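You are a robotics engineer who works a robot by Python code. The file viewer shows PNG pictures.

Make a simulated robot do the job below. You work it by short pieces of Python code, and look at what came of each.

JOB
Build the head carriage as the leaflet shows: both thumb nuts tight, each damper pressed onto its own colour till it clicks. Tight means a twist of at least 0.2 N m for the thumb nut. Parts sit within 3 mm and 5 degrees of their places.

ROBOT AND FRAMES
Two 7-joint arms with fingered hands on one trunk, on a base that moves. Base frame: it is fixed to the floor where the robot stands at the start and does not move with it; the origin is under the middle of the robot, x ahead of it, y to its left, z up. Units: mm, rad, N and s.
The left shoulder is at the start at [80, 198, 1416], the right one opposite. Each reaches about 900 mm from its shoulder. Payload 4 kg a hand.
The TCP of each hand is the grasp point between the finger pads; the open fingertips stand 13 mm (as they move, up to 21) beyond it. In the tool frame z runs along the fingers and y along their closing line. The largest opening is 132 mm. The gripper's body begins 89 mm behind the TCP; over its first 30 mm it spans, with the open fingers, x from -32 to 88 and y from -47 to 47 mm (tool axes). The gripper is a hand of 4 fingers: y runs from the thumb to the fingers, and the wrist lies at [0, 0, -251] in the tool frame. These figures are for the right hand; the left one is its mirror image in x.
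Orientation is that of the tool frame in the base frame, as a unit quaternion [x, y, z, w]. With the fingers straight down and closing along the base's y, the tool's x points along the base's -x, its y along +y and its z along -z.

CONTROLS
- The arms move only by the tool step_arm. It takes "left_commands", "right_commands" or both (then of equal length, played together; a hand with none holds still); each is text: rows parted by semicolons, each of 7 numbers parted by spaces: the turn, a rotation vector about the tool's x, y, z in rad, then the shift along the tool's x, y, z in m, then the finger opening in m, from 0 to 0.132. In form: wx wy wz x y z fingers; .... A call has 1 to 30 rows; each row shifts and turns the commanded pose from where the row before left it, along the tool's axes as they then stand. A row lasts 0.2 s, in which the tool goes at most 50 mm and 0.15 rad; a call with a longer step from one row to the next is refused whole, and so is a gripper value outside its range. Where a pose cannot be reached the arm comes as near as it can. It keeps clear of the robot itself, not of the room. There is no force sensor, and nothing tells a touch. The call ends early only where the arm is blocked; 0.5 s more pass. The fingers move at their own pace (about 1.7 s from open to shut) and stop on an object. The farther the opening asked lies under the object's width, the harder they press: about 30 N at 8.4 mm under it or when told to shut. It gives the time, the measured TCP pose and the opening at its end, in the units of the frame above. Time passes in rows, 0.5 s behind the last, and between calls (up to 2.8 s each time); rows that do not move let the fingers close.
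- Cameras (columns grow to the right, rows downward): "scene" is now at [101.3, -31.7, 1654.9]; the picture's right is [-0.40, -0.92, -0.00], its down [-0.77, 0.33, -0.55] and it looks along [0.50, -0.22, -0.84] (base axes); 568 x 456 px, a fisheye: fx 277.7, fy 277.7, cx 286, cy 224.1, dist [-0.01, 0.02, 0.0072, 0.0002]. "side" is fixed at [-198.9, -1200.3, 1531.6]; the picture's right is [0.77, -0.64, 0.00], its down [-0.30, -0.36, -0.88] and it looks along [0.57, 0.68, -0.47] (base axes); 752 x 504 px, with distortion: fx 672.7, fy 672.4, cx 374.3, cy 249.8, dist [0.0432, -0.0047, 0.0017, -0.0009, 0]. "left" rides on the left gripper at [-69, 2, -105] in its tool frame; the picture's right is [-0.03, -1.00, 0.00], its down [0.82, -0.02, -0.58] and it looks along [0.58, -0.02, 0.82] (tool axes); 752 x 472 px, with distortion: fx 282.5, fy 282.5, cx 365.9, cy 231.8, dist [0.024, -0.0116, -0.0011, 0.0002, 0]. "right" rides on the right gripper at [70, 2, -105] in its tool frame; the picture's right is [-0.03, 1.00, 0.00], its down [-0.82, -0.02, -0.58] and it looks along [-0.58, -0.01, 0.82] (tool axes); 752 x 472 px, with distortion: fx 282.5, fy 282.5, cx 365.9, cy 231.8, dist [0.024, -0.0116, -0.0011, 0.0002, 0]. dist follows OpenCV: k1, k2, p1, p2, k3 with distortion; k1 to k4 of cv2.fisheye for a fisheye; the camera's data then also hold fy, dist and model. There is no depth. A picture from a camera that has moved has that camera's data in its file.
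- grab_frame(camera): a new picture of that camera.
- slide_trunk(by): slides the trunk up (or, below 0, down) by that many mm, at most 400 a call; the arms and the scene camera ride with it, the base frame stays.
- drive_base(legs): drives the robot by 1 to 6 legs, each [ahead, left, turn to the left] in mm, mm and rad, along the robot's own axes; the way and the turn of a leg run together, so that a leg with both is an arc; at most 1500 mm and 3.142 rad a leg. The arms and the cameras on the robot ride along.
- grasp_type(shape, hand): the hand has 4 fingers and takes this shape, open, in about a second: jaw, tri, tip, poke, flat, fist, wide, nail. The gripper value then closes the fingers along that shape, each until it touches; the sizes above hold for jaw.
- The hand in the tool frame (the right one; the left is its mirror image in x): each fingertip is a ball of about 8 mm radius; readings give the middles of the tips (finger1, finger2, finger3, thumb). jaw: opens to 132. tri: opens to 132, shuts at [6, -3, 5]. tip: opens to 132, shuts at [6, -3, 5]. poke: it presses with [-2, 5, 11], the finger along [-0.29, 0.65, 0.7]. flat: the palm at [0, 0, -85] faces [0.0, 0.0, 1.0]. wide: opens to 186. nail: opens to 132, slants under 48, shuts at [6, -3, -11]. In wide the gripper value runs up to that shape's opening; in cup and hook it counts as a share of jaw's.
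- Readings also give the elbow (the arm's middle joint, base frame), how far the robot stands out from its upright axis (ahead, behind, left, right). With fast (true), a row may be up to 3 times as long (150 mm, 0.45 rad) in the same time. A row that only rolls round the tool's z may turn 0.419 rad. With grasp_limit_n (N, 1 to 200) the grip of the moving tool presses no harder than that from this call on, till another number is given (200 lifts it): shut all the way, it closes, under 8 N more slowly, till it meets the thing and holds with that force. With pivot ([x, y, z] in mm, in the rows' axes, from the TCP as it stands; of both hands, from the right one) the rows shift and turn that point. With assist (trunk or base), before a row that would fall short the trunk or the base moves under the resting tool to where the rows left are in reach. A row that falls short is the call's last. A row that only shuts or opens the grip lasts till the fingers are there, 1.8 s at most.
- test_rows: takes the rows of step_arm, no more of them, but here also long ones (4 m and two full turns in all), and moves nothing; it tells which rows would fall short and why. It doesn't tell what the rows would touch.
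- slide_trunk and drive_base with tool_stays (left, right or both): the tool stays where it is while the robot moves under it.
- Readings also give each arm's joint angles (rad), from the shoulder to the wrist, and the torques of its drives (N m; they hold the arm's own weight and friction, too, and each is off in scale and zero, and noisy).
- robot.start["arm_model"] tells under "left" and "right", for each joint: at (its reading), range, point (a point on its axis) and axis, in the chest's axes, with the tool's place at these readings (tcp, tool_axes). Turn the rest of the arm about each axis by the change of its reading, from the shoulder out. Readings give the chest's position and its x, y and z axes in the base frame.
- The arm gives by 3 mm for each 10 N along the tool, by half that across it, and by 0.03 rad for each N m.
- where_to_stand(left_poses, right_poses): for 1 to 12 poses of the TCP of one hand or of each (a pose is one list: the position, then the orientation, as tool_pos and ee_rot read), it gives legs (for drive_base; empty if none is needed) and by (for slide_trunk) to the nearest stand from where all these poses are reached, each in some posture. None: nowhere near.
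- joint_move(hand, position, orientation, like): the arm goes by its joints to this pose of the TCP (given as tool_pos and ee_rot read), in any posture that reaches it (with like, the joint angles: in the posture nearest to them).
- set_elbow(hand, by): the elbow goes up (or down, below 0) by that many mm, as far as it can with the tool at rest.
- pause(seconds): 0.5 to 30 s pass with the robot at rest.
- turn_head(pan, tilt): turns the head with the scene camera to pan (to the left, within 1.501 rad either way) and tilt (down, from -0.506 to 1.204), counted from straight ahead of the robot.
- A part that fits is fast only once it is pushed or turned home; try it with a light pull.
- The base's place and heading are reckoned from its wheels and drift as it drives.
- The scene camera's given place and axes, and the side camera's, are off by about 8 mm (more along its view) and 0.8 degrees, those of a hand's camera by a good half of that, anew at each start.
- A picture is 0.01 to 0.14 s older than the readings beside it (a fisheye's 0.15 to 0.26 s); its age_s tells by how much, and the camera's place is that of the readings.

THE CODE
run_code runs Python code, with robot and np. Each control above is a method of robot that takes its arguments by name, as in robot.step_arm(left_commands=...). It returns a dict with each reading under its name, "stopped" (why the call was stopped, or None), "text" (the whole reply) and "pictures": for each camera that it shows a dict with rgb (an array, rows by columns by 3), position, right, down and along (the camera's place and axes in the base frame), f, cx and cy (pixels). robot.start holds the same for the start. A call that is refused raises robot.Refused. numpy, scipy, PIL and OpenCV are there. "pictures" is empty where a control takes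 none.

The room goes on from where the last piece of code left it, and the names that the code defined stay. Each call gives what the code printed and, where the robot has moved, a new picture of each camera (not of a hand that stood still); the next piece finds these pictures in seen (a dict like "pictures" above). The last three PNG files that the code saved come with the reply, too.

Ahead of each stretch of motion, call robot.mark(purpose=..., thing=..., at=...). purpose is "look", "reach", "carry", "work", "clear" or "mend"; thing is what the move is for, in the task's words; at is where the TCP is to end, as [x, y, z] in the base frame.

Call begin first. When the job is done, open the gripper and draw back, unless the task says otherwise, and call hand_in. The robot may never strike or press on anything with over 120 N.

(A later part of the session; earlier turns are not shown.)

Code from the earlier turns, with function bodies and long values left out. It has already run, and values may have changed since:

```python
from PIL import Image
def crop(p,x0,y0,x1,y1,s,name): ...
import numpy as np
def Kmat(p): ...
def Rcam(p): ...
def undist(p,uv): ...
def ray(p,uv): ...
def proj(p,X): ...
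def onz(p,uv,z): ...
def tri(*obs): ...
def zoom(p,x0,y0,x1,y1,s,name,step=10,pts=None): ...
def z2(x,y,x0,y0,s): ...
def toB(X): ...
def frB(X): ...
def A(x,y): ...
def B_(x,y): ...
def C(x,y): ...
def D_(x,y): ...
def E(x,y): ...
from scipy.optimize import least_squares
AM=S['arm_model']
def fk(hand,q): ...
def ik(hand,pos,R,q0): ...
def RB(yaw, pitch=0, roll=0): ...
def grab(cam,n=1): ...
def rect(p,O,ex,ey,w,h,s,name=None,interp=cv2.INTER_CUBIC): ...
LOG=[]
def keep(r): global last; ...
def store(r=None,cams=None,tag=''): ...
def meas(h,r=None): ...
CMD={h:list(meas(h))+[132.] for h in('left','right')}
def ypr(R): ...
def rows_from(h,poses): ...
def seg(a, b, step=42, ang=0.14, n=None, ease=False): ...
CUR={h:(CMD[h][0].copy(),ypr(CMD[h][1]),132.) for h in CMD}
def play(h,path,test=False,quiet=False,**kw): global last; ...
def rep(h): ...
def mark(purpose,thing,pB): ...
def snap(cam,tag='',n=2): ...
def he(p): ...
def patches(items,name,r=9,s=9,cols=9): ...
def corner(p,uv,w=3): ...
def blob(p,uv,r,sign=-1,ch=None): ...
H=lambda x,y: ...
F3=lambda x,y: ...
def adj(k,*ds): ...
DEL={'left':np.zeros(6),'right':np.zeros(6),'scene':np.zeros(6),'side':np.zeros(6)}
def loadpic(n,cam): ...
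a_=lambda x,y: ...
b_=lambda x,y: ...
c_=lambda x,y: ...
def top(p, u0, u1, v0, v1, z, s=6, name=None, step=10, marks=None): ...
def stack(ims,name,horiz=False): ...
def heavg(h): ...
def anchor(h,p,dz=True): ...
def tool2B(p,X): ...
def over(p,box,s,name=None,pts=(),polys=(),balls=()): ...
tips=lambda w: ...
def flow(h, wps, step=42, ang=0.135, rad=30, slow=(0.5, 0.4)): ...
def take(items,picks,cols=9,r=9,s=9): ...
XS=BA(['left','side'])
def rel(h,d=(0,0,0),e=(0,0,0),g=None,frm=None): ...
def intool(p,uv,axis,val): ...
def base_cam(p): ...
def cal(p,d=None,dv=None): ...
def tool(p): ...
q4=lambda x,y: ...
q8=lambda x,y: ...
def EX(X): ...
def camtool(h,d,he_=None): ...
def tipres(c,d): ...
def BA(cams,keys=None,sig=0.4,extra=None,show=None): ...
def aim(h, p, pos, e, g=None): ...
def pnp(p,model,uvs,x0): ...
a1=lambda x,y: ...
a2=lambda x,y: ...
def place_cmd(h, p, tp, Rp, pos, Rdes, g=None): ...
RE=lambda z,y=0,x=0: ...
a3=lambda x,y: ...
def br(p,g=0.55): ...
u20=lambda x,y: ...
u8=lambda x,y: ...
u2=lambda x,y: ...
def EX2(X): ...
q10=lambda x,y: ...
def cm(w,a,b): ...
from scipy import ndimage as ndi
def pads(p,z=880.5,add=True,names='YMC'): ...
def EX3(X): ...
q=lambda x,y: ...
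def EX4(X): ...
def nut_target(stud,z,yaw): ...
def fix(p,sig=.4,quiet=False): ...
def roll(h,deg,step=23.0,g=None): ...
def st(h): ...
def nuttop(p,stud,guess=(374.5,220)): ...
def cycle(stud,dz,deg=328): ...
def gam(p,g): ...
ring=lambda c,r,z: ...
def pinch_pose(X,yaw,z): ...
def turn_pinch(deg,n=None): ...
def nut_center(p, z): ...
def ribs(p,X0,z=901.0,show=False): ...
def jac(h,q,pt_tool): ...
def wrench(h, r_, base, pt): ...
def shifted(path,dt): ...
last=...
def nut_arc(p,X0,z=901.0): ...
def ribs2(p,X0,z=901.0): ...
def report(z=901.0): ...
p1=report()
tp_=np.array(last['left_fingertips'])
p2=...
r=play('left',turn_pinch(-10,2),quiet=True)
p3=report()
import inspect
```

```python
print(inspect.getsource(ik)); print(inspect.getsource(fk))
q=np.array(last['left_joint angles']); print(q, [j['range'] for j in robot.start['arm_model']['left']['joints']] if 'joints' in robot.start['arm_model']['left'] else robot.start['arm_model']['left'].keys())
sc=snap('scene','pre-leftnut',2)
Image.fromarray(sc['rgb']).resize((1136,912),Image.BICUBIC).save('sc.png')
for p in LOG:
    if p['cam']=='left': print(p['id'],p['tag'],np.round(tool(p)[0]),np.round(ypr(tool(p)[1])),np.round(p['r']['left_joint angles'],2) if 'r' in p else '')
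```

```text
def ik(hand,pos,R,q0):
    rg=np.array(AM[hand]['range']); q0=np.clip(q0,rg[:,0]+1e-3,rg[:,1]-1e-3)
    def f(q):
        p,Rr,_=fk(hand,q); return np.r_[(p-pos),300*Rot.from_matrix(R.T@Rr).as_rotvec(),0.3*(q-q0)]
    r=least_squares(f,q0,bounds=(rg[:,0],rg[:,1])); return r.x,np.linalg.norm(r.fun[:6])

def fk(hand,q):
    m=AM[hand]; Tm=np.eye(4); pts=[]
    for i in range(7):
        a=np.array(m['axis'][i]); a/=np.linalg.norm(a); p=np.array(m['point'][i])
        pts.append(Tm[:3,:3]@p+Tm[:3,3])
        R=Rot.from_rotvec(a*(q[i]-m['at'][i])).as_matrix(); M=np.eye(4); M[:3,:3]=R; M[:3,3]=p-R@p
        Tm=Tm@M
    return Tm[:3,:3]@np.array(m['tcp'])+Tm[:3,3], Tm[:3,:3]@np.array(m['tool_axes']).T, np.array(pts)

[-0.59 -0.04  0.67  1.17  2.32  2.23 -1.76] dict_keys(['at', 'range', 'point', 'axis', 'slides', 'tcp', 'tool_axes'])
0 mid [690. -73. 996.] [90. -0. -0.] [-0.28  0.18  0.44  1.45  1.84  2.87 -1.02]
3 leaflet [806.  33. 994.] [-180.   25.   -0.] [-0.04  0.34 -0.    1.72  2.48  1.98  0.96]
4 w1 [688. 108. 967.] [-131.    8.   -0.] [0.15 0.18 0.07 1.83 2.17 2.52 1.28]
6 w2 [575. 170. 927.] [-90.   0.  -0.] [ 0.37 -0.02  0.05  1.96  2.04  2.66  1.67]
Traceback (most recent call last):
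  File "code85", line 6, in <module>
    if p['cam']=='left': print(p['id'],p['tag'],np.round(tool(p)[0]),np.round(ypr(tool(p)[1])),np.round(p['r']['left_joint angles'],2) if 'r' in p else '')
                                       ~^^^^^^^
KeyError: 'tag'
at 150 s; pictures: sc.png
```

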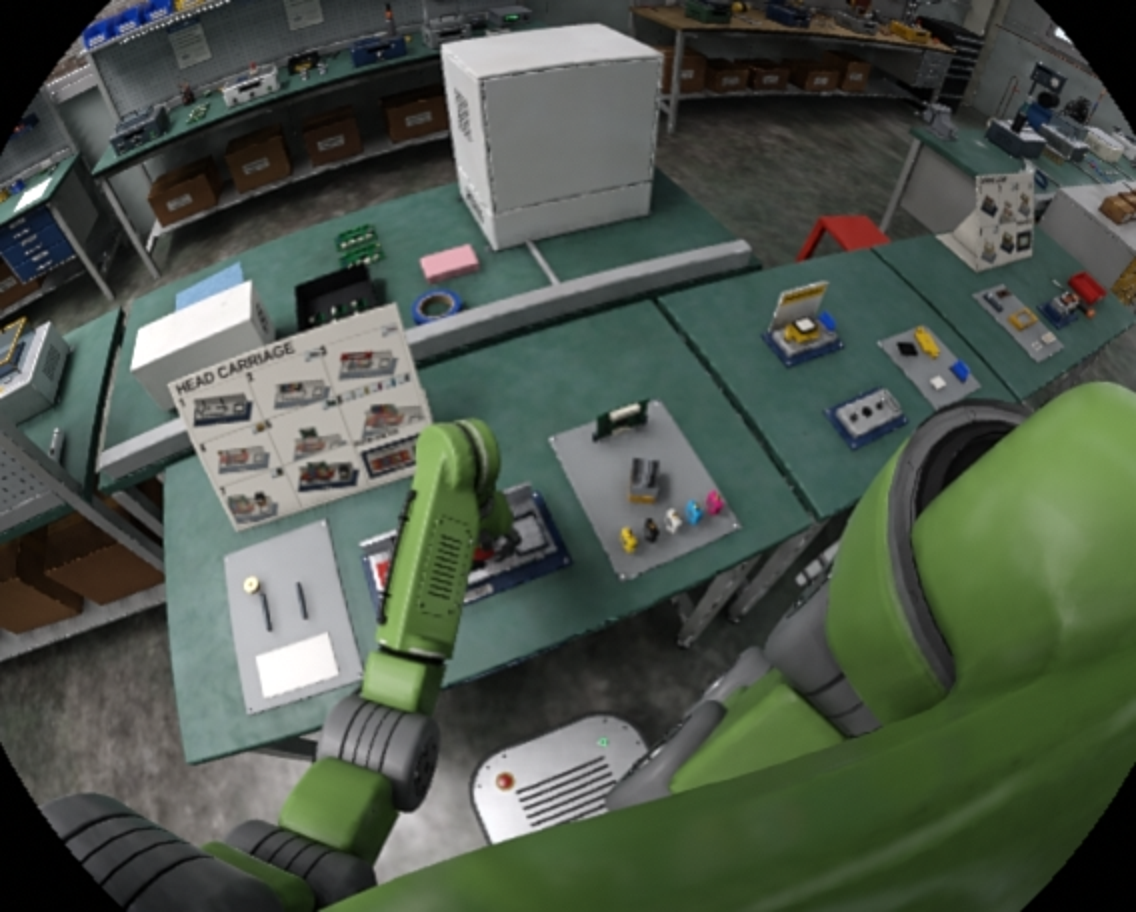

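```python
print(AM['left']['range'])
for p in LOG:
    if p['cam']=='left' and 'r' in p: print(p.get('id'),p.get('tag'),np.round(tool(p)[0]),np.round(ypr(tool(p)[1])),np.round(p['r']['left_joint angles'],2), p['r']['left_gripper_width'])
```

```text
[[-1.8675, 1.8675], [-1.15192, 2.16421], [-0.45379, 1.65806], [0.03491, 2.56563], [-2.86234, 2.86234], [-2.86234, 2.86234], [-3.00197, 3.00197]]
0 mid [690. -73. 996.] [90. -0. -0.] [-0.28  0.18  0.44  1.45  1.84  2.87 -1.02] 132.0
3 leaflet [806.  33. 994.] [-180.   25.   -0.] [-0.04  0.34 -0.    1.72  2.48  1.98  0.96] 132.0
4 w1 [688. 108. 967.] [-131.    8.   -0.] [0.15 0.18 0.07 1.83 2.17 2.52 1.28] 132.0
6 w2 [575. 170. 927.] [-90.   0.  -0.] [ 0.37 -0.02  0.05  1.96  2.04  2.66  1.67] 132.0
9 overhead [571. 176. 878.] [-87.  -0.  -0.] [ 0.39  0.   -0.05  1.9   2.26  2.35  1.92] 78.2
10 gripHead [571. 176. 850.] [-87.   0.   0.] [ 0.39  0.01 -0.09  1.85  2.37  2.19  2.04] 44.3
11 headOver [ 643. -108.  896.] [-90.  -1.   0.] [-0.4   0.26 -0.1   1.69  2.25  2.37  2.64] 43.9
12 headIn [ 642. -109.  879.] [-90.   0.   0.] [-0.4   0.27 -0.12  1.66  2.33  2.26  2.73] 44.0
14 overClamp [656. 155. 872.] [-92.  10.  -0.] [ 0.3   0.1  -0.08  1.78  2.52  2.01  2.15] 64.0
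15 gripClamp [662. 156. 846.] [-92.  10.  -0.] [ 0.29  0.13 -0.11  1.7   2.59  1.89  2.22] 43.5
16 regrip [663. 167. 845.] [-91.   8.   0.] [ 0.31  0.17 -0.11  1.65  2.56  1.92  2.19] 53.1
17 regripped [662. 167. 844.] [-92.   8.   0.] [ 0.31  0.17 -0.11  1.65  2.56  1.92  2.19] 46.7
18 lifted [662. 168. 859.] [-91.   8.   0.] [ 0.31  0.16 -0.09  1.69  2.52  1.99  2.15] 42.3
19 onbars [685. 165. 851.] [-92.  -9.   2.] [ 0.23  0.47 -0.13  1.27  2.31  2.19  2.1 ] 42.6
20 flat [679. 172. 841.] [-91.   1.  -0.] [ 0.29  0.31 -0.11  1.46  2.48  2.02  2.16] 62.0
23 rest [679. 172. 841.] [-91.   1.  -0.] [ 0.29  0.31 -0.11  1.46  2.48  2.02  2.16] 62.0
24 aligned [676. 168. 847.] [-104.    8.    3.] [ 0.27  0.18 -0.09  1.61  2.52  1.9   2.  ] 69.7
25 grip3 [675. 170. 845.] [-95.   1.   0.] [ 0.29  0.28 -0.09  1.49  2.46  2.04  2.08] 49.0
26 clampOver [ 642. -107.  936.] [-83.   1.  -0.] [-0.4   0.2   0.04  1.73  2.09  2.58  2.62] 49.2
27 clampNear [ 642. -107.  908.] [-83.   0.  -0.] [-0.4   0.21 -0.02  1.7   2.22  2.41  2.74] 49.2
29 clampMid [ 641. -108.  899.] [-83.   1.  -0.] [-0.4   0.21 -0.03  1.69  2.26  2.36  2.78] 49.2
30 clampDown [ 640. -107.  887.] [-83.   1.  -0.] [-0.4   0.22 -0.05  1.67  2.3   2.29  2.82] 49.1
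32 tri [735. 131. 886.] [-90.  -0.   0.] [ 0.17  0.44 -0.05  1.34  2.39  2.15  2.23] 127.8
33 tri40 [737. 133. 864.] [-90.   0.  -0.] [ 0.18  0.46 -0.09  1.28  2.46  2.03  2.28] 41.0
34 nutgrip [735. 130. 840.] [-90.   0.   0.] [ 0.17  0.48 -0.12  1.22  2.52  1.92  2.35] 0.0
35 nutup [736. 131. 863.] [-90.   0.  -0.] [ 0.17  0.45 -0.08  1.29  2.46  2.03  2.3 ] 0.0
36 nutOver [ 642. -187.  932.] [-95.  -0.   0.] [-0.56  0.32  0.05  1.55  2.17  2.48  2.65] 0.0
38 nutNear [ 643. -186.  914.] [-95.  -0.  -0.] [-0.56  0.32  0.01  1.53  2.25  2.37  2.72] 0.0
40 nutOn [ 641. -186.  905.] [-95.   0.  -0.] [-0.56  0.31 -0.    1.53  2.29  2.32  2.76] 0.0
41 nutOn2 [ 642. -187.  904.] [-95.   1.  -0.] [-0.56  0.32 -0.01  1.52  2.3   2.3   2.78] 0.0
42 turn [ 642. -186.  902.] [105.   0.  -0.] [-0.56  0.23  0.18  1.42  2.31  2.29 -0.01] 0.0
43 turn [ 642. -186.  902.] [-55.   0.   0.] [-0.56  0.1   0.46  1.22  2.35  2.22 -2.76] 0.0
44 back [ 642. -187.  904.] [-89.   0.   0.] [-0.56  0.29  0.06  1.49  2.28  2.33  2.87] 19.2
45 stroke2 [ 642. -186.  903.] [-57.   0.   0.] [-0.56  0.04  0.59  1.13  2.37  2.2  -2.78] 0.2
46 stroke [ 641. -185.  902.] [-57.   0.   0.] [-0.56  0.02  0.65  1.08  2.37  2.18 -2.77] 0.0
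47 stroke [ 642. -187.  903.] [-57.   0.   0.] [-0.56  0.03  0.64  1.09  2.37  2.19 -2.77] 0.1
48 stroke [ 642. -186.  902.] [-57.   0.   0.] [-0.56 -0.    0.7   1.04  2.39  2.15 -2.75] 0.0
49 back [ 643. -187.  902.] [-89.   0.   0.] [-0.56  0.24  0.16  1.44  2.28  2.32  2.87] 22.4
51 stroke6 [ 607. -192.  903.] [33. -4. -0.] [-0.59  0.01  0.6   1.17  2.33  2.31 -1.24] 0.0
52 blocked [ 606. -192.  903.] [33. -3. -0.] [-0.59  0.01  0.6   1.17  2.33  2.31 -1.24] 0.0
55 blocked [ 606. -192.  903.] [33. -3. -0.] [-0.59  0.01  0.6   1.17  2.33  2.31 -1.24] 0.0
57 up [ 610. -194.  926.] [32. -3. -0.] [-0.59 -0.02  0.67  1.18  2.27  2.4  -1.31] 0.0
58 pinchHover [ 637. -203.  917.] [80.  0. -0.] [-0.59  0.12  0.48  1.23  2.3   2.3  -0.42] 42.2
59 pinch [ 637. -205.  902.] [80.  0. -0.] [-0.6   0.13  0.44  1.22  2.34  2.24 -0.38] 21.1
60 pinch7 [ 636. -205.  902.] [73.  0.  0.] [-0.6   0.12  0.46  1.21  2.33  2.24 -0.5 ] 19.2
61 pinchturn [ 627. -199.  903.] [41. -0.  0.] [-0.6   0.05  0.54  1.19  2.34  2.24 -1.06] 19.2
62 pinchturn [ 625. -187.  904.] [9. 0. 0.] [-0.59 -0.02  0.63  1.17  2.34  2.23 -1.62] 19.2
63 pinchturn [ 624. -179.  904.] [-22.  -0.   0.] [-0.56 -0.05  0.7   1.12  2.35  2.22 -2.18] 19.3
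64 pinchturn [ 628. -178.  904.] [-29.   0.   0.] [-0.56 -0.07  0.72  1.12  2.36  2.2  -2.29] 19.0
65 pinchturn [ 630. -177.  904.] [-35.   0.   0.] [-0.56 -0.06  0.73  1.09  2.36  2.2  -2.4 ] 19.1
66 open [ 626. -176.  904.] [-35.  -0.   1.] [-0.56 -0.07  0.73  1.09  2.36  2.2  -2.4 ] 37.9
67 pinchfull [ 622. -190.  902.] [10. -0.  1.] [-0.59 -0.    0.63  1.15  2.33  2.23 -1.61] 17.2
68 pinchturn [ 621. -187.  901.] [ 4. -0.  1.] [-0.59 -0.02  0.64  1.15  2.34  2.23 -1.71] 17.5
69 pinchturn [ 621. -185.  901.] [-2. -0.  1.] [-0.58 -0.03  0.65  1.14  2.34  2.22 -1.81] 17.1
70 open [ 623. -193.  904.] [18.  0.  0.] [-0.59 -0.    0.61  1.18  2.34  2.23 -1.46] 37.4
71 pinchfull [ 623. -193.  904.] [18.  0. -0.] [-0.59 -0.    0.61  1.18  2.34  2.23 -1.46] 16.6
72 pinchfull [ 622. -193.  902.] [18. -0. -0.] [-0.59 -0.    0.61  1.18  2.35  2.23 -1.46] 13.7
73 pinchturn [ 620. -190.  903.] [12. -0. -0.] [-0.59 -0.02  0.63  1.17  2.34  2.24 -1.57] 13.8
74 pinchturn [ 619. -189.  904.] [ 6. -0.  0.] [-0.59 -0.02  0.65  1.16  2.34  2.24 -1.68] 13.8
75 pinchturn [ 624. -180.  904.] [-18.  -0.   0.] [-0.57 -0.05  0.7   1.12  2.36  2.21 -2.09] 13.9
76 pinchturn [ 624. -180.  904.] [-18.  -0.   0.] [-0.57 -0.05  0.7   1.12  2.36  2.21 -2.09] 13.9
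77 pinchturn [ 624. -180.  904.] [-18.  -0.   0.] [-0.57 -0.05  0.7   1.12  2.36  2.21 -2.09] 13.9
78 topHover [ 627. -192.  918.] [20. -0.  0.] [-0.59  0.    0.64  1.17  2.3   2.3  -1.47] 6.6
79 pinchturn [ 623. -193.  914.] [20.  1.  0.] [-0.6  -0.    0.63  1.18  2.32  2.26 -1.45] 13.0
80 pinchturn [ 624. -194.  914.] [20.  2.  0.] [-0.6   0.    0.62  1.19  2.32  2.24 -1.42] 12.0
81 pinchturn [ 621. -190.  914.] [11.  2.  0.] [-0.6  -0.03  0.64  1.19  2.32  2.23 -1.58] 11.2
82 pinchturn [ 619. -184.  912.] [1. 2. 1.] [-0.59 -0.04  0.67  1.17  2.32  2.23 -1.76] 13.4
at 150 s; pictures: none, as the robot has not moved
```

```python
h='left'
mark('clear','right thumb nut',[620,-187,935])
c=CUR[h]
up=seg(c,rel(h,(0,1.5,16)),n=2)+seg(rel(h,(0,1.5,16)),rel(h,(0,2,34),g=22),n=2)
play(h,up)
nl=XS['nutL']
mark('reach','left thumb nut',[nl[0],nl[1],866])
path=flow(h,[((635,-150,950),(25,0,0),22),((722,170,925),(185,0,0),22),((nl[0],nl[1],890),(214,0,0),22),((nl[0],nl[1],866),(218,0,0),22)],ang=0.145,rad=25)
print(len(path)); play(h,path,test=True)
```

```text
t 152.4 left pos [ 622.06 -182.6   928.8 ] ypr [ 0.13 -0.03  0.23] err [ 1.35  2.95 -0.55] rot [ 0.09 -0.02  0.09] w 22.3 
   q [-0.578, -0.063, 0.735, 1.166, 2.278, 2.33, -1.852] tq [0.4, 15.42, 13.6, 6.84, 0.14, 0.02, -0.06]
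28
every row is in reach
left fingertips at the last pose, as now bent (base frame): [[763.0, 2.0, 860.0], [796.0, 16.0, 860.0], [781.0, 50.0, 860.0], [748.0, 37.0, 860.0]]
at 152 s; pictures: scene, right, left, side
```

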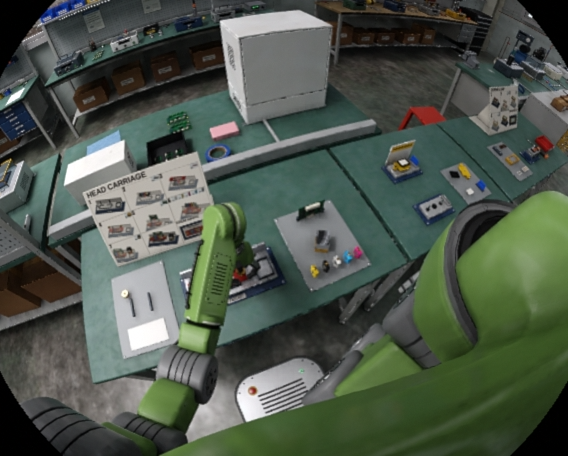

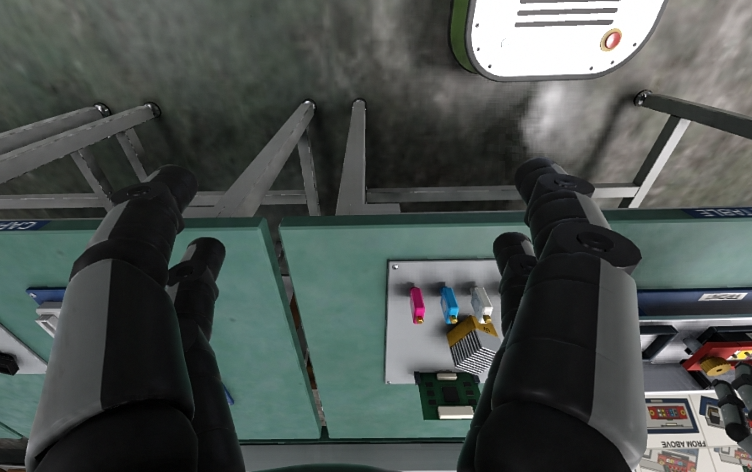

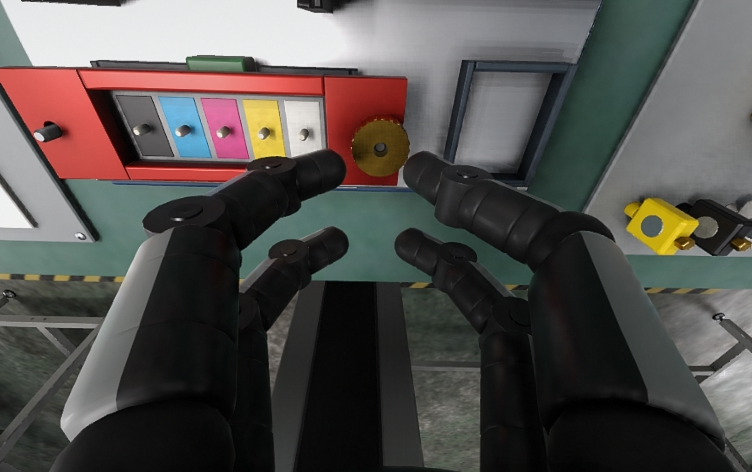

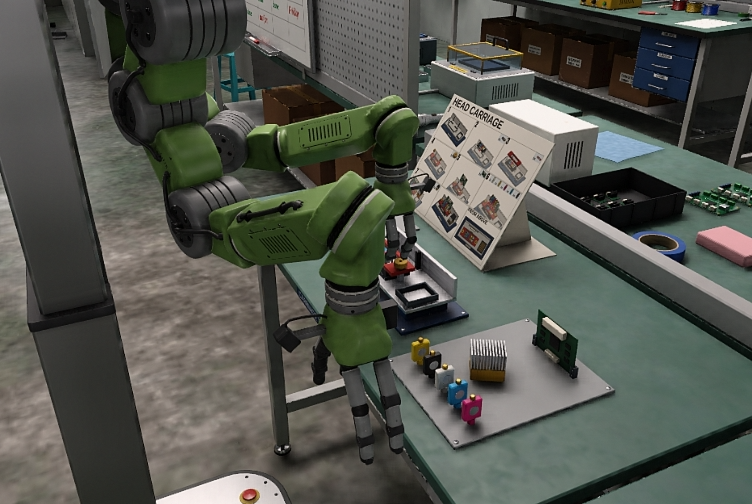

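```python
pRn=snap('left','afterRightNut',3)
play(h,path)
pn=snap('left','overNutL',3)
print(tool(pn)[0],ypr(tool(pn)[1]))
over(pn,(226,60,526,330),4,'a.png',pts=[nl],balls=[(tool2B(pn,t),8) for t in tips(22)])
```

```text
t 159.1 left pos [738.79 226.45 866.1 ] ypr [-142.09   -0.15   -0.2 ] err [1.98 3.1  0.1 ] rot [-0.2   0.15 -0.09] w 22.5 
   q [0.358, 0.49, 0.072, 1.054, 2.494, 1.979, 1.225] tq [-0.22, 20.03, 13.3, 7.19, 0.08, 0.14, -0.11]
[739.45 225.81 866.39] [-142.12   -0.12   -0.18]
at 159 s; pictures: scene, left, side, a.png
```

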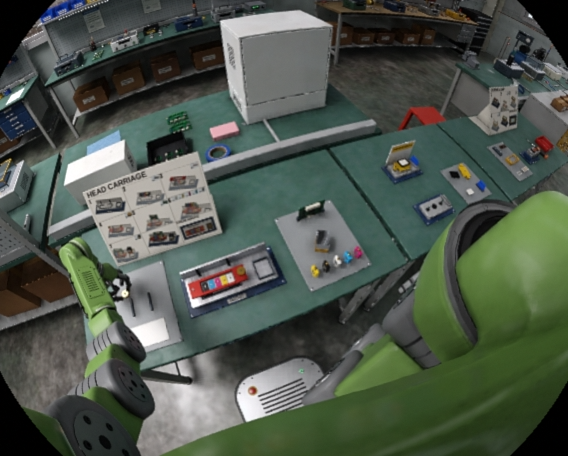

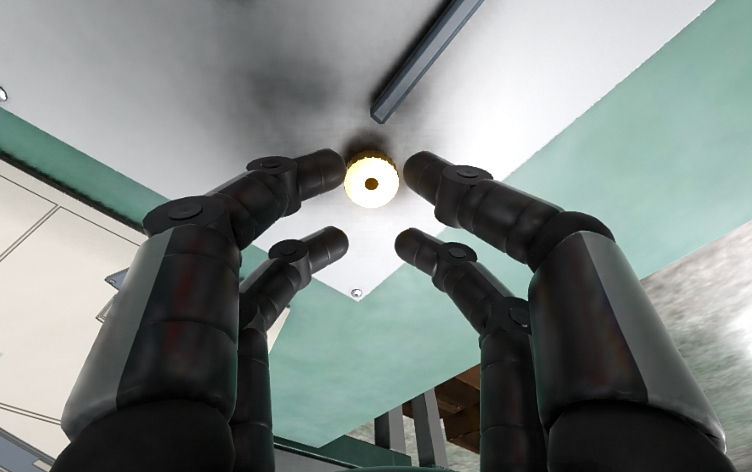

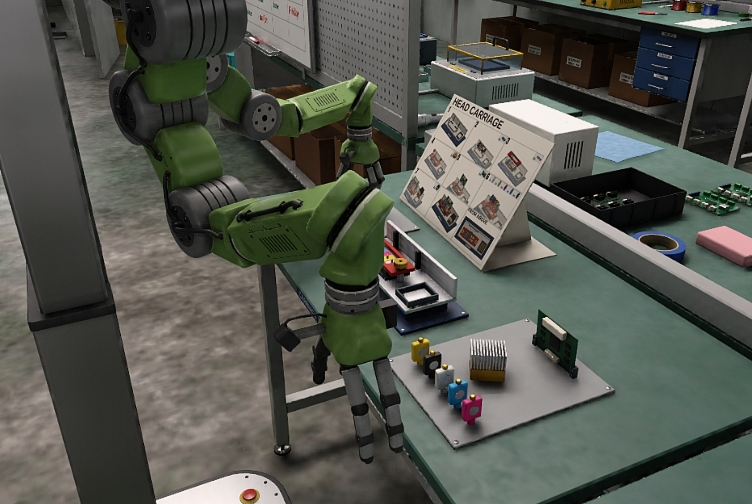

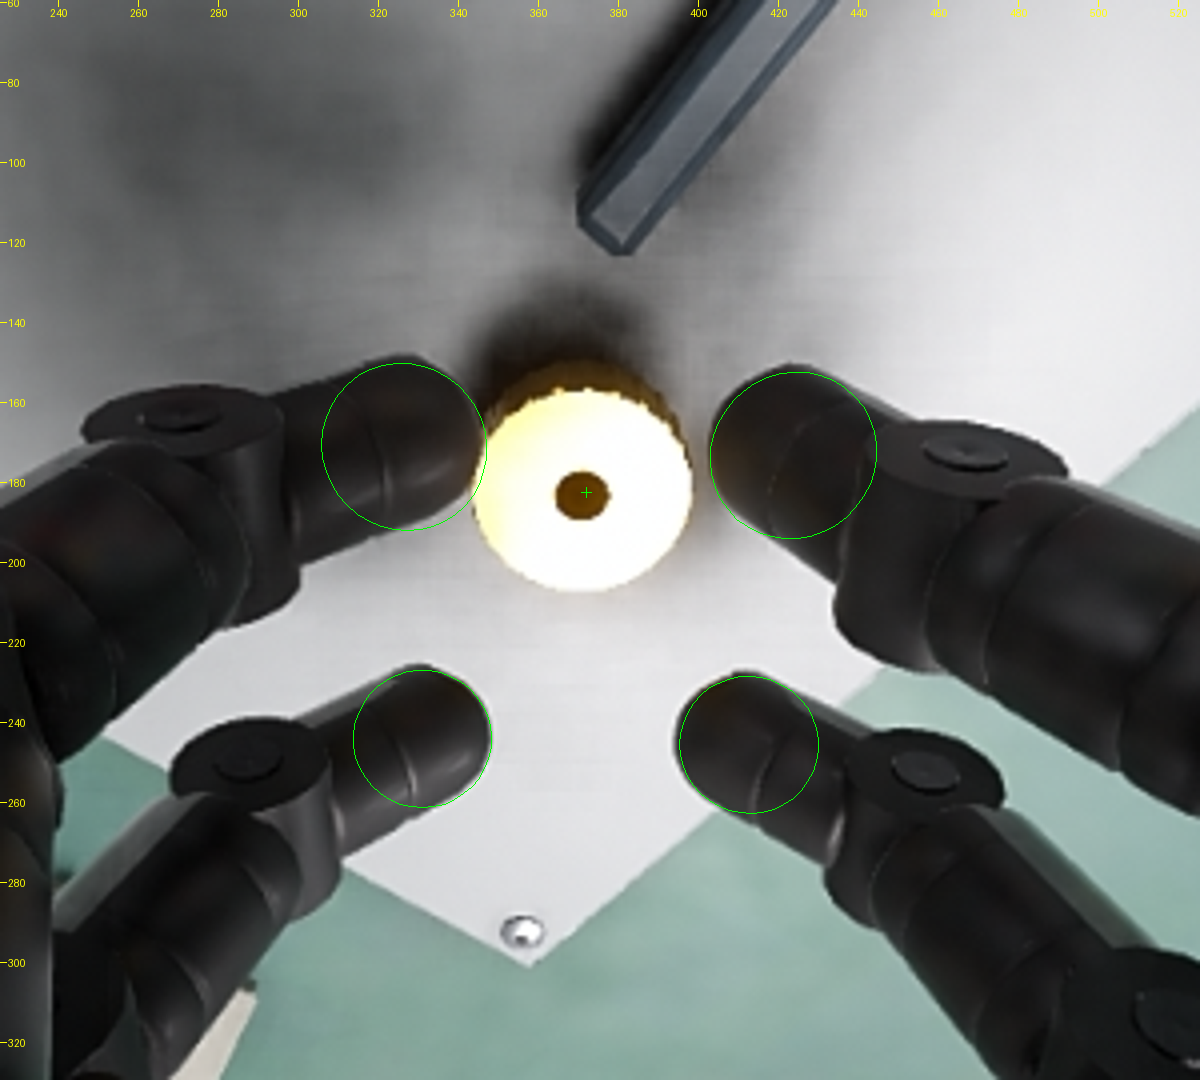

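```python
uv=blob(pn,(370.5,183),9); Xl=onz(cal(pn),uv,839.9); print(uv,Xl)
anchor(h,pn)
tg=(np.array([Xl[0],Xl[1],841.0]),np.array([218.,0,0]),22)
mark('reach','left thumb nut',tg[0])
mid=(tg[0]+[0,0,12],tg[1],22)
path=seg(CUR[h],mid,n=1)+seg(mid,tg,n=2,ease=True)+[(tg[0],tg[1],0)]*3
play(h,path); st(h)
pg=snap('left','nutLgrip',3)
over(pg,(226,100,526,330),4,'a.png',pts=[Xl],balls=[(tool2B(pg,t),8) for t in tips(6)])
```

```text
(371.01595210656404, 183.4957851683195) [737.55 223.21 839.9 ]
anchor shift [2.64 2.46 0.39] [-0.12 -0.12 -0.18]
t 161.7 left pos [737.02 223.39 840.6 ] ypr [-142.21    0.      0.26] err [-0.53  0.18 -0.4 ] rot [ 0.26 -0.   -0.21] w 0.1 
   q [0.349, 0.506, 0.028, 1.007, 2.545, 1.862, 1.292] tq [-0.02, 19.45, 13.25, 7.06, 0.11, 0.29, -0.08]
t 161.7 pos [737.02 223.39 840.6 ] dz -0.4 yawerr -0.21 j7 1.292 tq [-0.02, 19.45, 13.25, 7.06, 0.11, 0.29, -0.08] w 0.1 
   tips [[-17.8, 3.6, 2.3], [18.0, 2.6, 3.2], [18.0, -2.4, 3.5], [-17.8, -3.5, 4.0]]
at 162 s; pictures: scene, left, side, a.png
```

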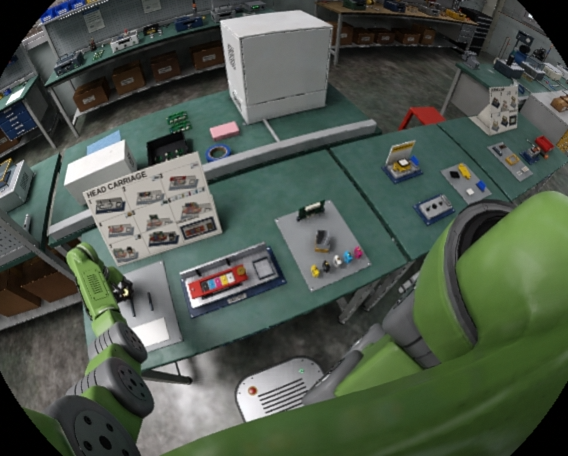

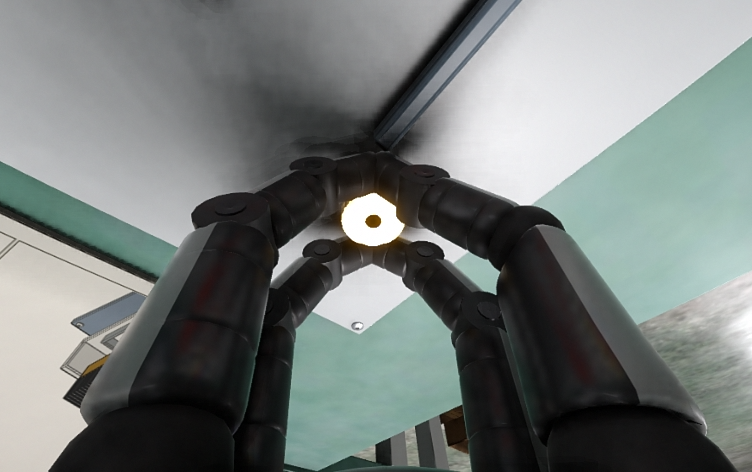

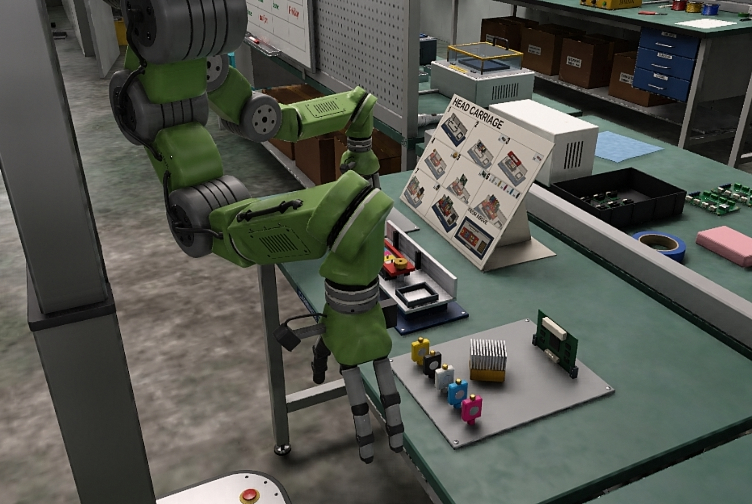

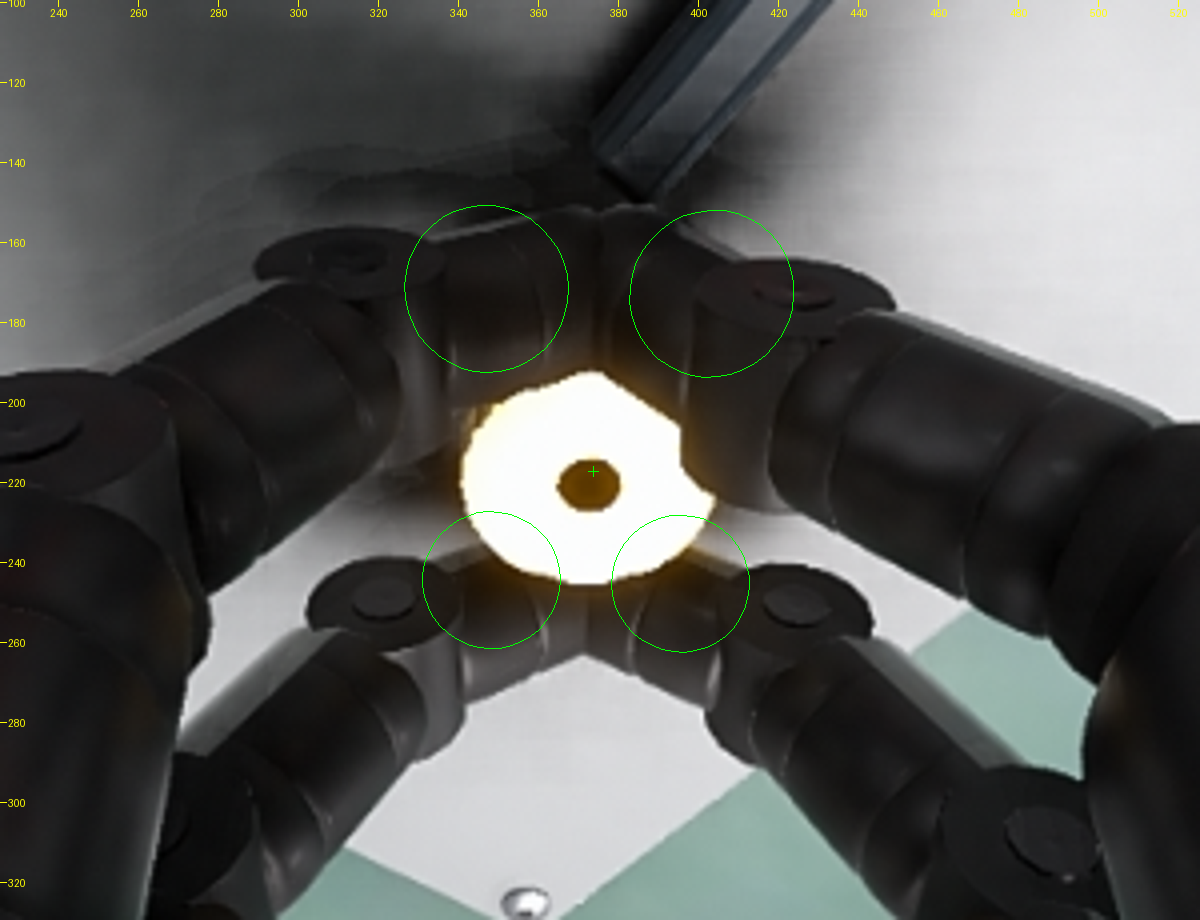

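```python
for i in (34,35,36,38,40,41,42,43,44,45,46,47,48,49,51):
    p=LOG[i]; print(i,p['tag'],np.round(tool(p)[0],1),p['r']['left_fingertips'],p['r']['left_joint torques'])
ims=[over(LOG[i],(286,130,466,290),4) for i in (34,35)]+[over(pg,(286,130,466,290),4)]
stack(ims,'a.png',horiz=True)
```

```text
34 nutgrip [735.2 129.7 839.9] [[-18.9, 5.4, 2.6], [18.5, 3.4, 3.5], [18.3, -3.7, 4.2], [-18.4, -3.1, 3.7]] [0.22, 19.4, 11.93, 7.54, 0.16, 0.09, -0.06]
35 nutup [736.4 130.6 862.9] [[-17.9, 3.0, 2.5], [17.9, 1.7, 3.2], [18.3, -3.7, 4.2], [-18.4, -3.1, 3.7]] [0.57, 18.63, 12.26, 7.72, 0.06, 0.12, -0.07]
36 nutOver [ 642.3 -187.1  931.9] [[-17.9, 3.0, 2.5], [17.9, 1.7, 3.2], [18.3, -3.7, 4.2], [-18.4, -3.1, 3.7]] [0.21, 17.27, 12.44, 7.58, 0.18, 0.02, -0.11]
38 nutNear [ 642.5 -186.1  914. ] [[-17.9, 3.0, 2.5], [17.9, 1.7, 3.2], [18.3, -3.7, 4.2], [-18.4, -3.1, 3.7]] [0.16, 16.59, 12.49, 7.51, 0.14, 0.06, -0.05]
40 nutOn [ 641.3 -186.   904.6] [[-17.9, 3.0, 2.5], [17.9, 1.7, 3.2], [18.3, -3.7, 4.2], [-18.4, -3.1, 3.7]] [-1.41, 17.97, 12.19, 7.48, 0.44, 0.21, -0.07]
41 nutOn2 [ 641.8 -186.5  904.3] [[-17.9, 3.0, 2.5], [17.9, 1.7, 3.2], [18.3, -3.7, 4.2], [-18.4, -3.1, 3.7]] [-1.42, 14.69, 9.41, 5.17, 0.46, 0.07, -0.11]
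42 turn [ 642.3 -186.1  902.1] [[-17.9, 3.0, 2.5], [17.9, 1.7, 3.2], [18.3, -3.7, 4.2], [-18.5, -1.2, 4.3]] [0.0, 15.35, 11.52, 6.48, 0.09, -0.51, -0.11]
43 turn [ 641.8 -185.8  902.5] [[-17.9, 3.0, 2.5], [17.9, 1.7, 3.2], [18.3, -3.7, 4.2], [-18.5, -1.2, 4.3]] [-0.88, 15.39, 11.93, 6.06, 0.48, 0.17, -0.07]
44 back [ 642.3 -186.7  903.6] [[-17.8, 19.7, 6.4], [18.5, 17.9, 6.3], [17.8, -17.7, 5.8], [-18.1, -18.1, 5.2]] [-0.1, 16.66, 12.05, 7.54, 0.1, 0.04, -0.18]
45 stroke2 [ 641.8 -185.9  902.6] [[-17.4, 2.3, 3.0], [18.0, 3.6, 4.2], [18.2, -2.0, 3.8], [-18.9, -3.6, 3.6]] [-1.14, 19.89, 16.23, 8.55, 0.22, 0.17, -0.09]
46 stroke [ 641.  -185.2  902.4] [[-18.5, 4.2, 3.3], [17.8, 2.9, 3.2], [17.5, -3.0, 2.7], [-18.8, -2.0, 3.6]] [-0.64, 19.51, 16.92, 9.2, 0.26, -0.33, -0.14]
47 stroke [ 641.7 -186.6  903. ] [[-18.2, 6.3, 4.9], [18.5, 3.3, 4.1], [17.9, -5.4, 4.7], [-19.1, -1.2, 4.0]] [-0.83, 18.29, 16.7, 7.68, 0.22, -0.34, -0.13]
48 stroke [ 641.9 -185.6  901.6] [[-18.1, 5.5, 4.0], [17.6, 14.1, 4.2], [17.5, 7.4, -2.6], [-18.9, -0.6, 2.8]] [-1.78, 16.83, 14.59, 7.56, 0.34, 0.13, -0.14]
49 back [ 642.7 -187.4  902. ] [[-17.8, 19.0, 5.0], [18.5, 19.0, 5.7], [18.5, -18.2, 5.0], [-18.4, -19.0, 4.6]] [0.37, 13.69, 10.29, 5.75, 0.12, 0.34, -0.03]
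51 stroke6 [ 606.8 -191.5  902.9] [[-18.9, 14.9, 7.8], [17.9, 4.3, 4.6], [17.9, -6.9, 4.8], [-17.4, 7.5, 0.2]] [0.71, 22.36, 17.73, 9.93, -0.54, -2.72, -0.36]
at 162 s; pictures: none, as the robot has not moved
```

```python
ims=[over(LOG[i],(296,130,456,290),3) for i in (34,35)]+[over(pg,(296,130,456,290),3)]
stack(ims,'b.png',horiz=True)
import os; print(os.listdir('.')[:50])
```

```text
['now.json', '.link', '.new', 'a.png', '.mark', 'c.png', 'sc.png', '.shown', 'printed.txt', 'pics', 'b.png']
at 162 s; pictures: b.png
```

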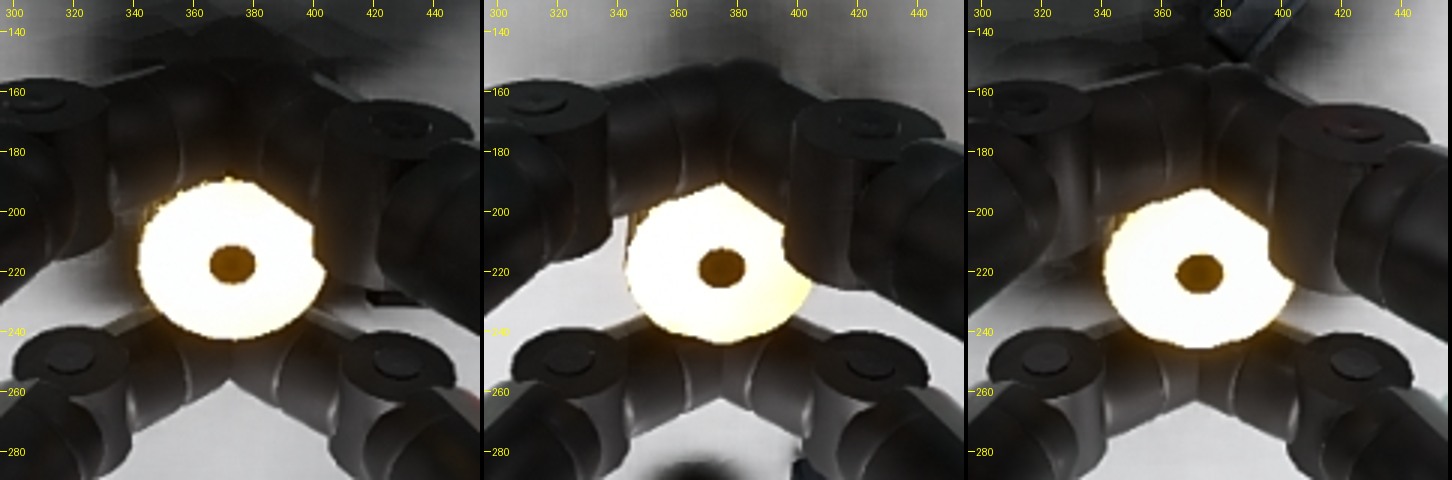

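```python
sL=np.array([641.0,-30.1,896.8])
tgt=nut_target(sL,922,283)
mark('carry','left thumb nut',nut_target(sL,904.5,283))
c=CUR[h]
path=seg(c,rel(h,(0,0,20)),n=2)
play(h,path)
pu=snap('left','nutLup',2); st(h)
over(pu,(296,130,456,290),4,'c.png')
path=flow(h,[((725,195,915),(228,0,0),0),((652,0,938),(276,0,0),0),(tgt,(283,0,0),0)],rad=30)
print(len(path))
uvb=blob(pu,(373,220),11); print(uvb)
if np.hypot(uvb[0]-373.5,uvb[1]-219.5)<5 and pu['rgb'][205,373].mean()>150:
    play(h,path); po=snap('left','nutLover',3); st(h)
    over(po,(276,90,476,290),5,'d.png',pts=[sL])
```

```text
t 162.6 left pos [736.5  222.63 859.4 ] ypr [-142.21    0.1     0.31] err [-1.05 -0.58 -1.6 ] rot [ 0.31 -0.1  -0.21] w 0.1 
   q [0.349, 0.475, 0.072, 1.063, 2.498, 1.958, 1.244] tq [-0.2, 20.69, 13.59, 6.76, 0.08, 0.16, -0.12]
t 162.6 pos [736.5  222.63 859.4 ] dz -1.6 yawerr -0.21 j7 1.244 tq [-0.2, 20.69, 13.59, 6.76, 0.08, 0.16, -0.12] w 0.1 
   tips [[-17.8, 3.6, 2.3], [18.0, 2.6, 3.2], [18.0, -2.4, 3.5], [-19.6, -3.1, 4.0]]
10
(372.75986724208195, 220.42423126586442)
t 165.4 left pos [640.96 -32.03 920.  ] ypr [-76.83   0.06   0.1 ] err [-0.64 -1.56 -2.  ] rot [ 0.1  -0.06  0.17] w 0.1 
   q [-0.213, 0.058, 0.206, 1.691, 2.11, 2.557, 2.553] tq [0.23, 12.91, 11.79, 7.1, 0.16, 0.04, -0.11]
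t 165.4 pos [640.96 -32.03 920.  ] dz -2.0 yawerr 0.17 j7 2.553 tq [0.23, 12.91, 11.79, 7.1, 0.16, 0.04, -0.11] w 0.1 
   tips [[-17.8, 3.6, 2.3], [18.0, 2.6, 3.2], [18.0, -2.4, 3.5], [-19.6, -3.1, 4.0]]
at 165 s; pictures: scene, left, side, c.png, d.png
```

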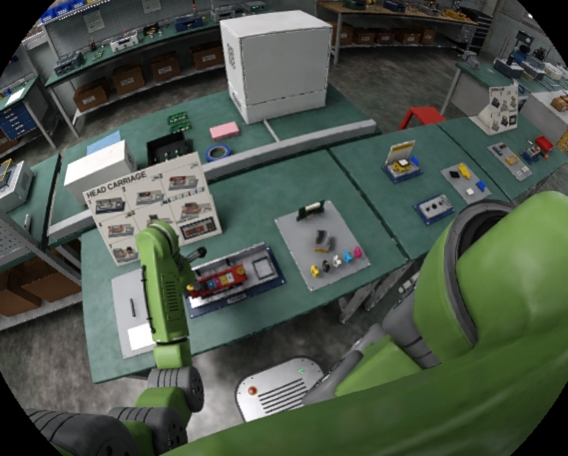

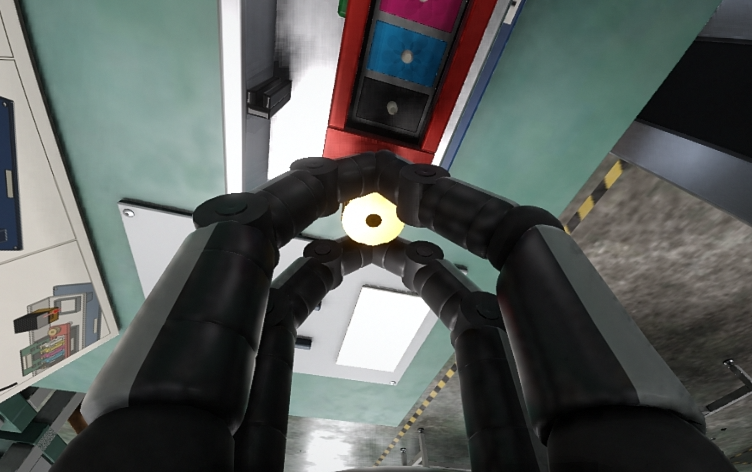

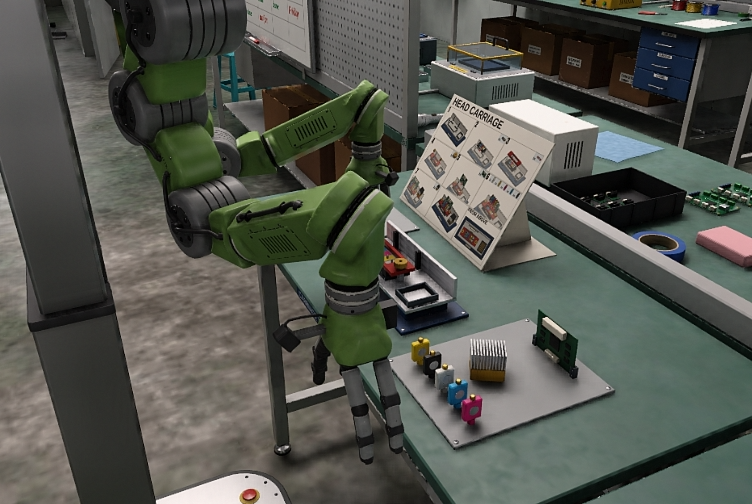

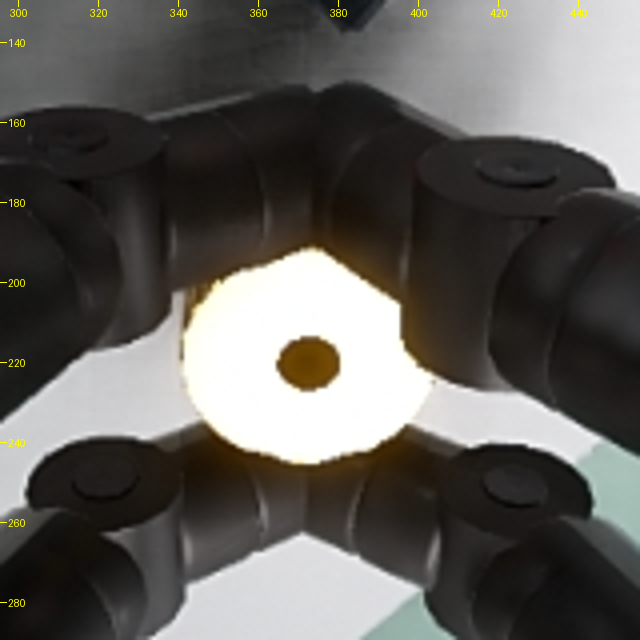

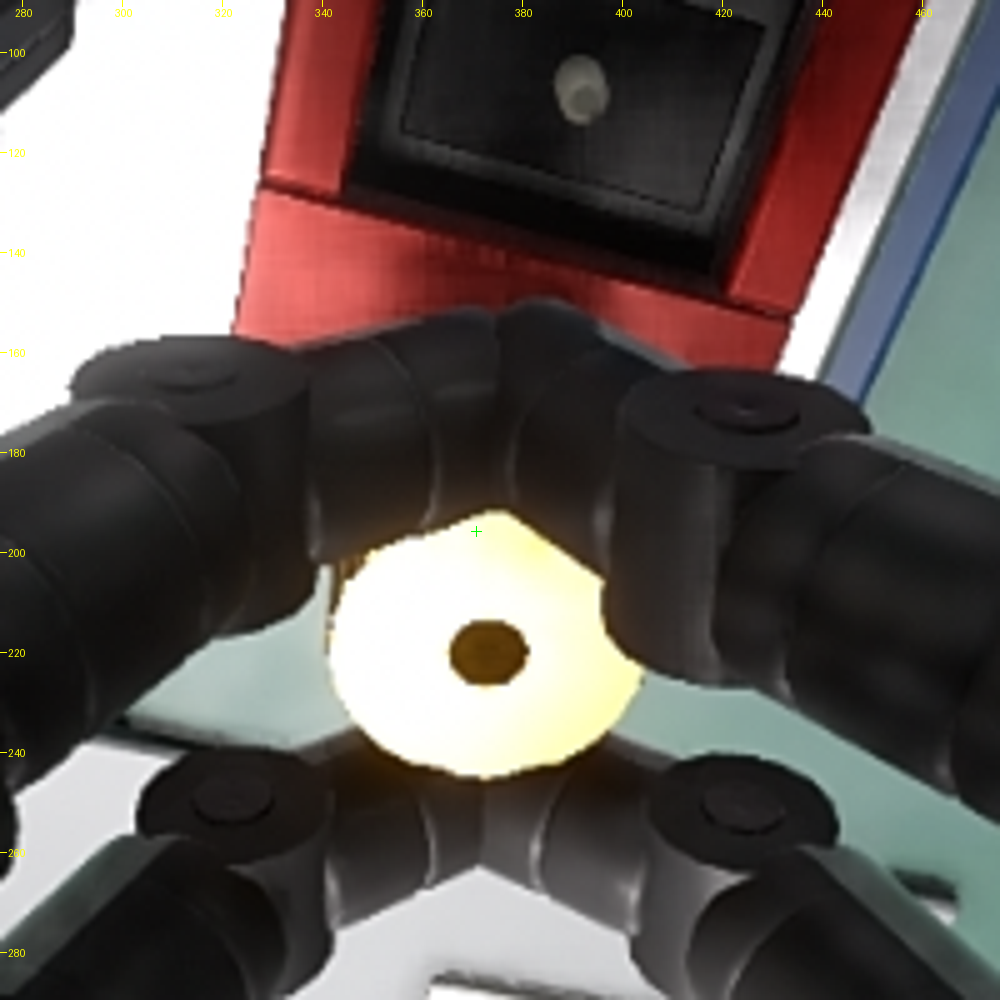

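```python
PINS={'K':[641.4,-67.6,888.5],'C':[641.4,-87.6,888.5],'M':[641.4,-107.6,888.5],'Y':[641.4,-127.6,888.5],'W':[641.4,-147.6,888.5]}
items=[('pin'+k,pRn,tuple(proj(cal(pRn),PINS[k])[0])) for k in 'KCMYW']+[('studL',pRn,tuple(proj(cal(pRn),XS['studL'])[0]))]+[('pin'+k,po,tuple(proj(cal(po),PINS[k])[0])) for k in 'KC']+[('pin'+k,LOG[38],tuple(proj(cal(LOG[38]),PINS[k])[0])) for k in 'W']
print([(a,np.round(c,1)) for a,b,c in items])
patches(items,'a.png',r=12,s=9,cols=5)
def nutfit(p):
    g=p['rgb'][...,0].astype(float); c=camtool('left',DEL['left'])
    uv=np.array(blob(p,(373,220),11)); pts=[];bore=[]
    for a in np.radians(np.r_[np.arange(25,186,5)]):
        rs=np.arange(15,40,.1); v=ndi.map_coordinates(g,[uv[1]+rs*np.sin(a),uv[0]+rs*np.cos(a)],order=1); i=np.argmax(v<225)
        pts.append(uv+rs[i]*np.array([np.cos(a),np.sin(a)]))
    for a in np.radians(np.arange(0,360,15)):
        rs=np.arange(0,14,.1); v=ndi.map_coordinates(g,[uv[1]+rs*np.sin(a),uv[0]+rs*np.cos(a)],order=1); i=np.argmax(v>200)
        bore.append(uv+rs[i]*np.array([np.cos(a),np.sin(a)]))
    def pl(x,U):
        n=np.array([x[3],x[4],1.]); out=[]
        for u in U:
            o,d=ray(c,u); t=((x[:3]-o)@n)/(d@n); out.append(np.linalg.norm(o+d*t-x[:3]))
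        return np.array(out)
    r=least_squares(lambda x:np.r_[pl(x,pts)-13.2,pl(x,bore)-x[5]],[0,0,0,0,0,3.2],loss='soft_l1',f_scale=.2)
    return np.round(r.x[:3],2),np.round(np.degrees(r.x[3:5]),1),round(r.x[5],2),round(np.std(r.fun),2)
for p in (LOG[34],LOG[35],LOG[36],LOG[38],pg,pu,po): print(p['tag'],nutfit(p))
```

```text
[('pinK', array([133.5, 131.6])), ('pinC', array([175.6, 133. ])), ('pinM', array([217.6, 134.4])), ('pinY', array([259.2, 135.8])), ('pinW', array([300.5, 137.2])), ('studL', array([ 36.7, 133.7])), ('pinK', array([392.1, 111.9])), ('pinC', array([407.6,  59. ])), ('pinW', array([378.3, 251. ]))]
nutgrip (array([1.93, 0.16, 3.31]), array([-0.5, -0.2]), np.float64(3.43), np.float64(0.07))
nutup (array([-0.95, -0.35, -2.1 ]), array([-5.1,  1.3]), np.float64(3.44), np.float64(0.18))
nutOver (array([ 0.5 , -0.55, -0.08]), array([-3.7,  1.5]), np.float64(3.41), np.float64(1.28))
nutNear (array([ 0.38, -0.6 , -0.26]), array([-3.7,  1.3]), np.float64(3.37), np.float64(1.79))
nutLgrip (array([ 1.29,  0.29, -0.15]), array([-2.6,  0.4]), np.float64(3.45), np.float64(0.15))
nutLup (array([ 0.63,  0.39, -0.79]), array([-3. ,  0.4]), np.float64(3.46), np.float64(0.21))
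nutLover (array([ 0.48,  0.23, -0.77]), array([-3.1,  1.2]), np.float64(3.46), np.float64(0.14))
at 165 s; pictures: a.png
```

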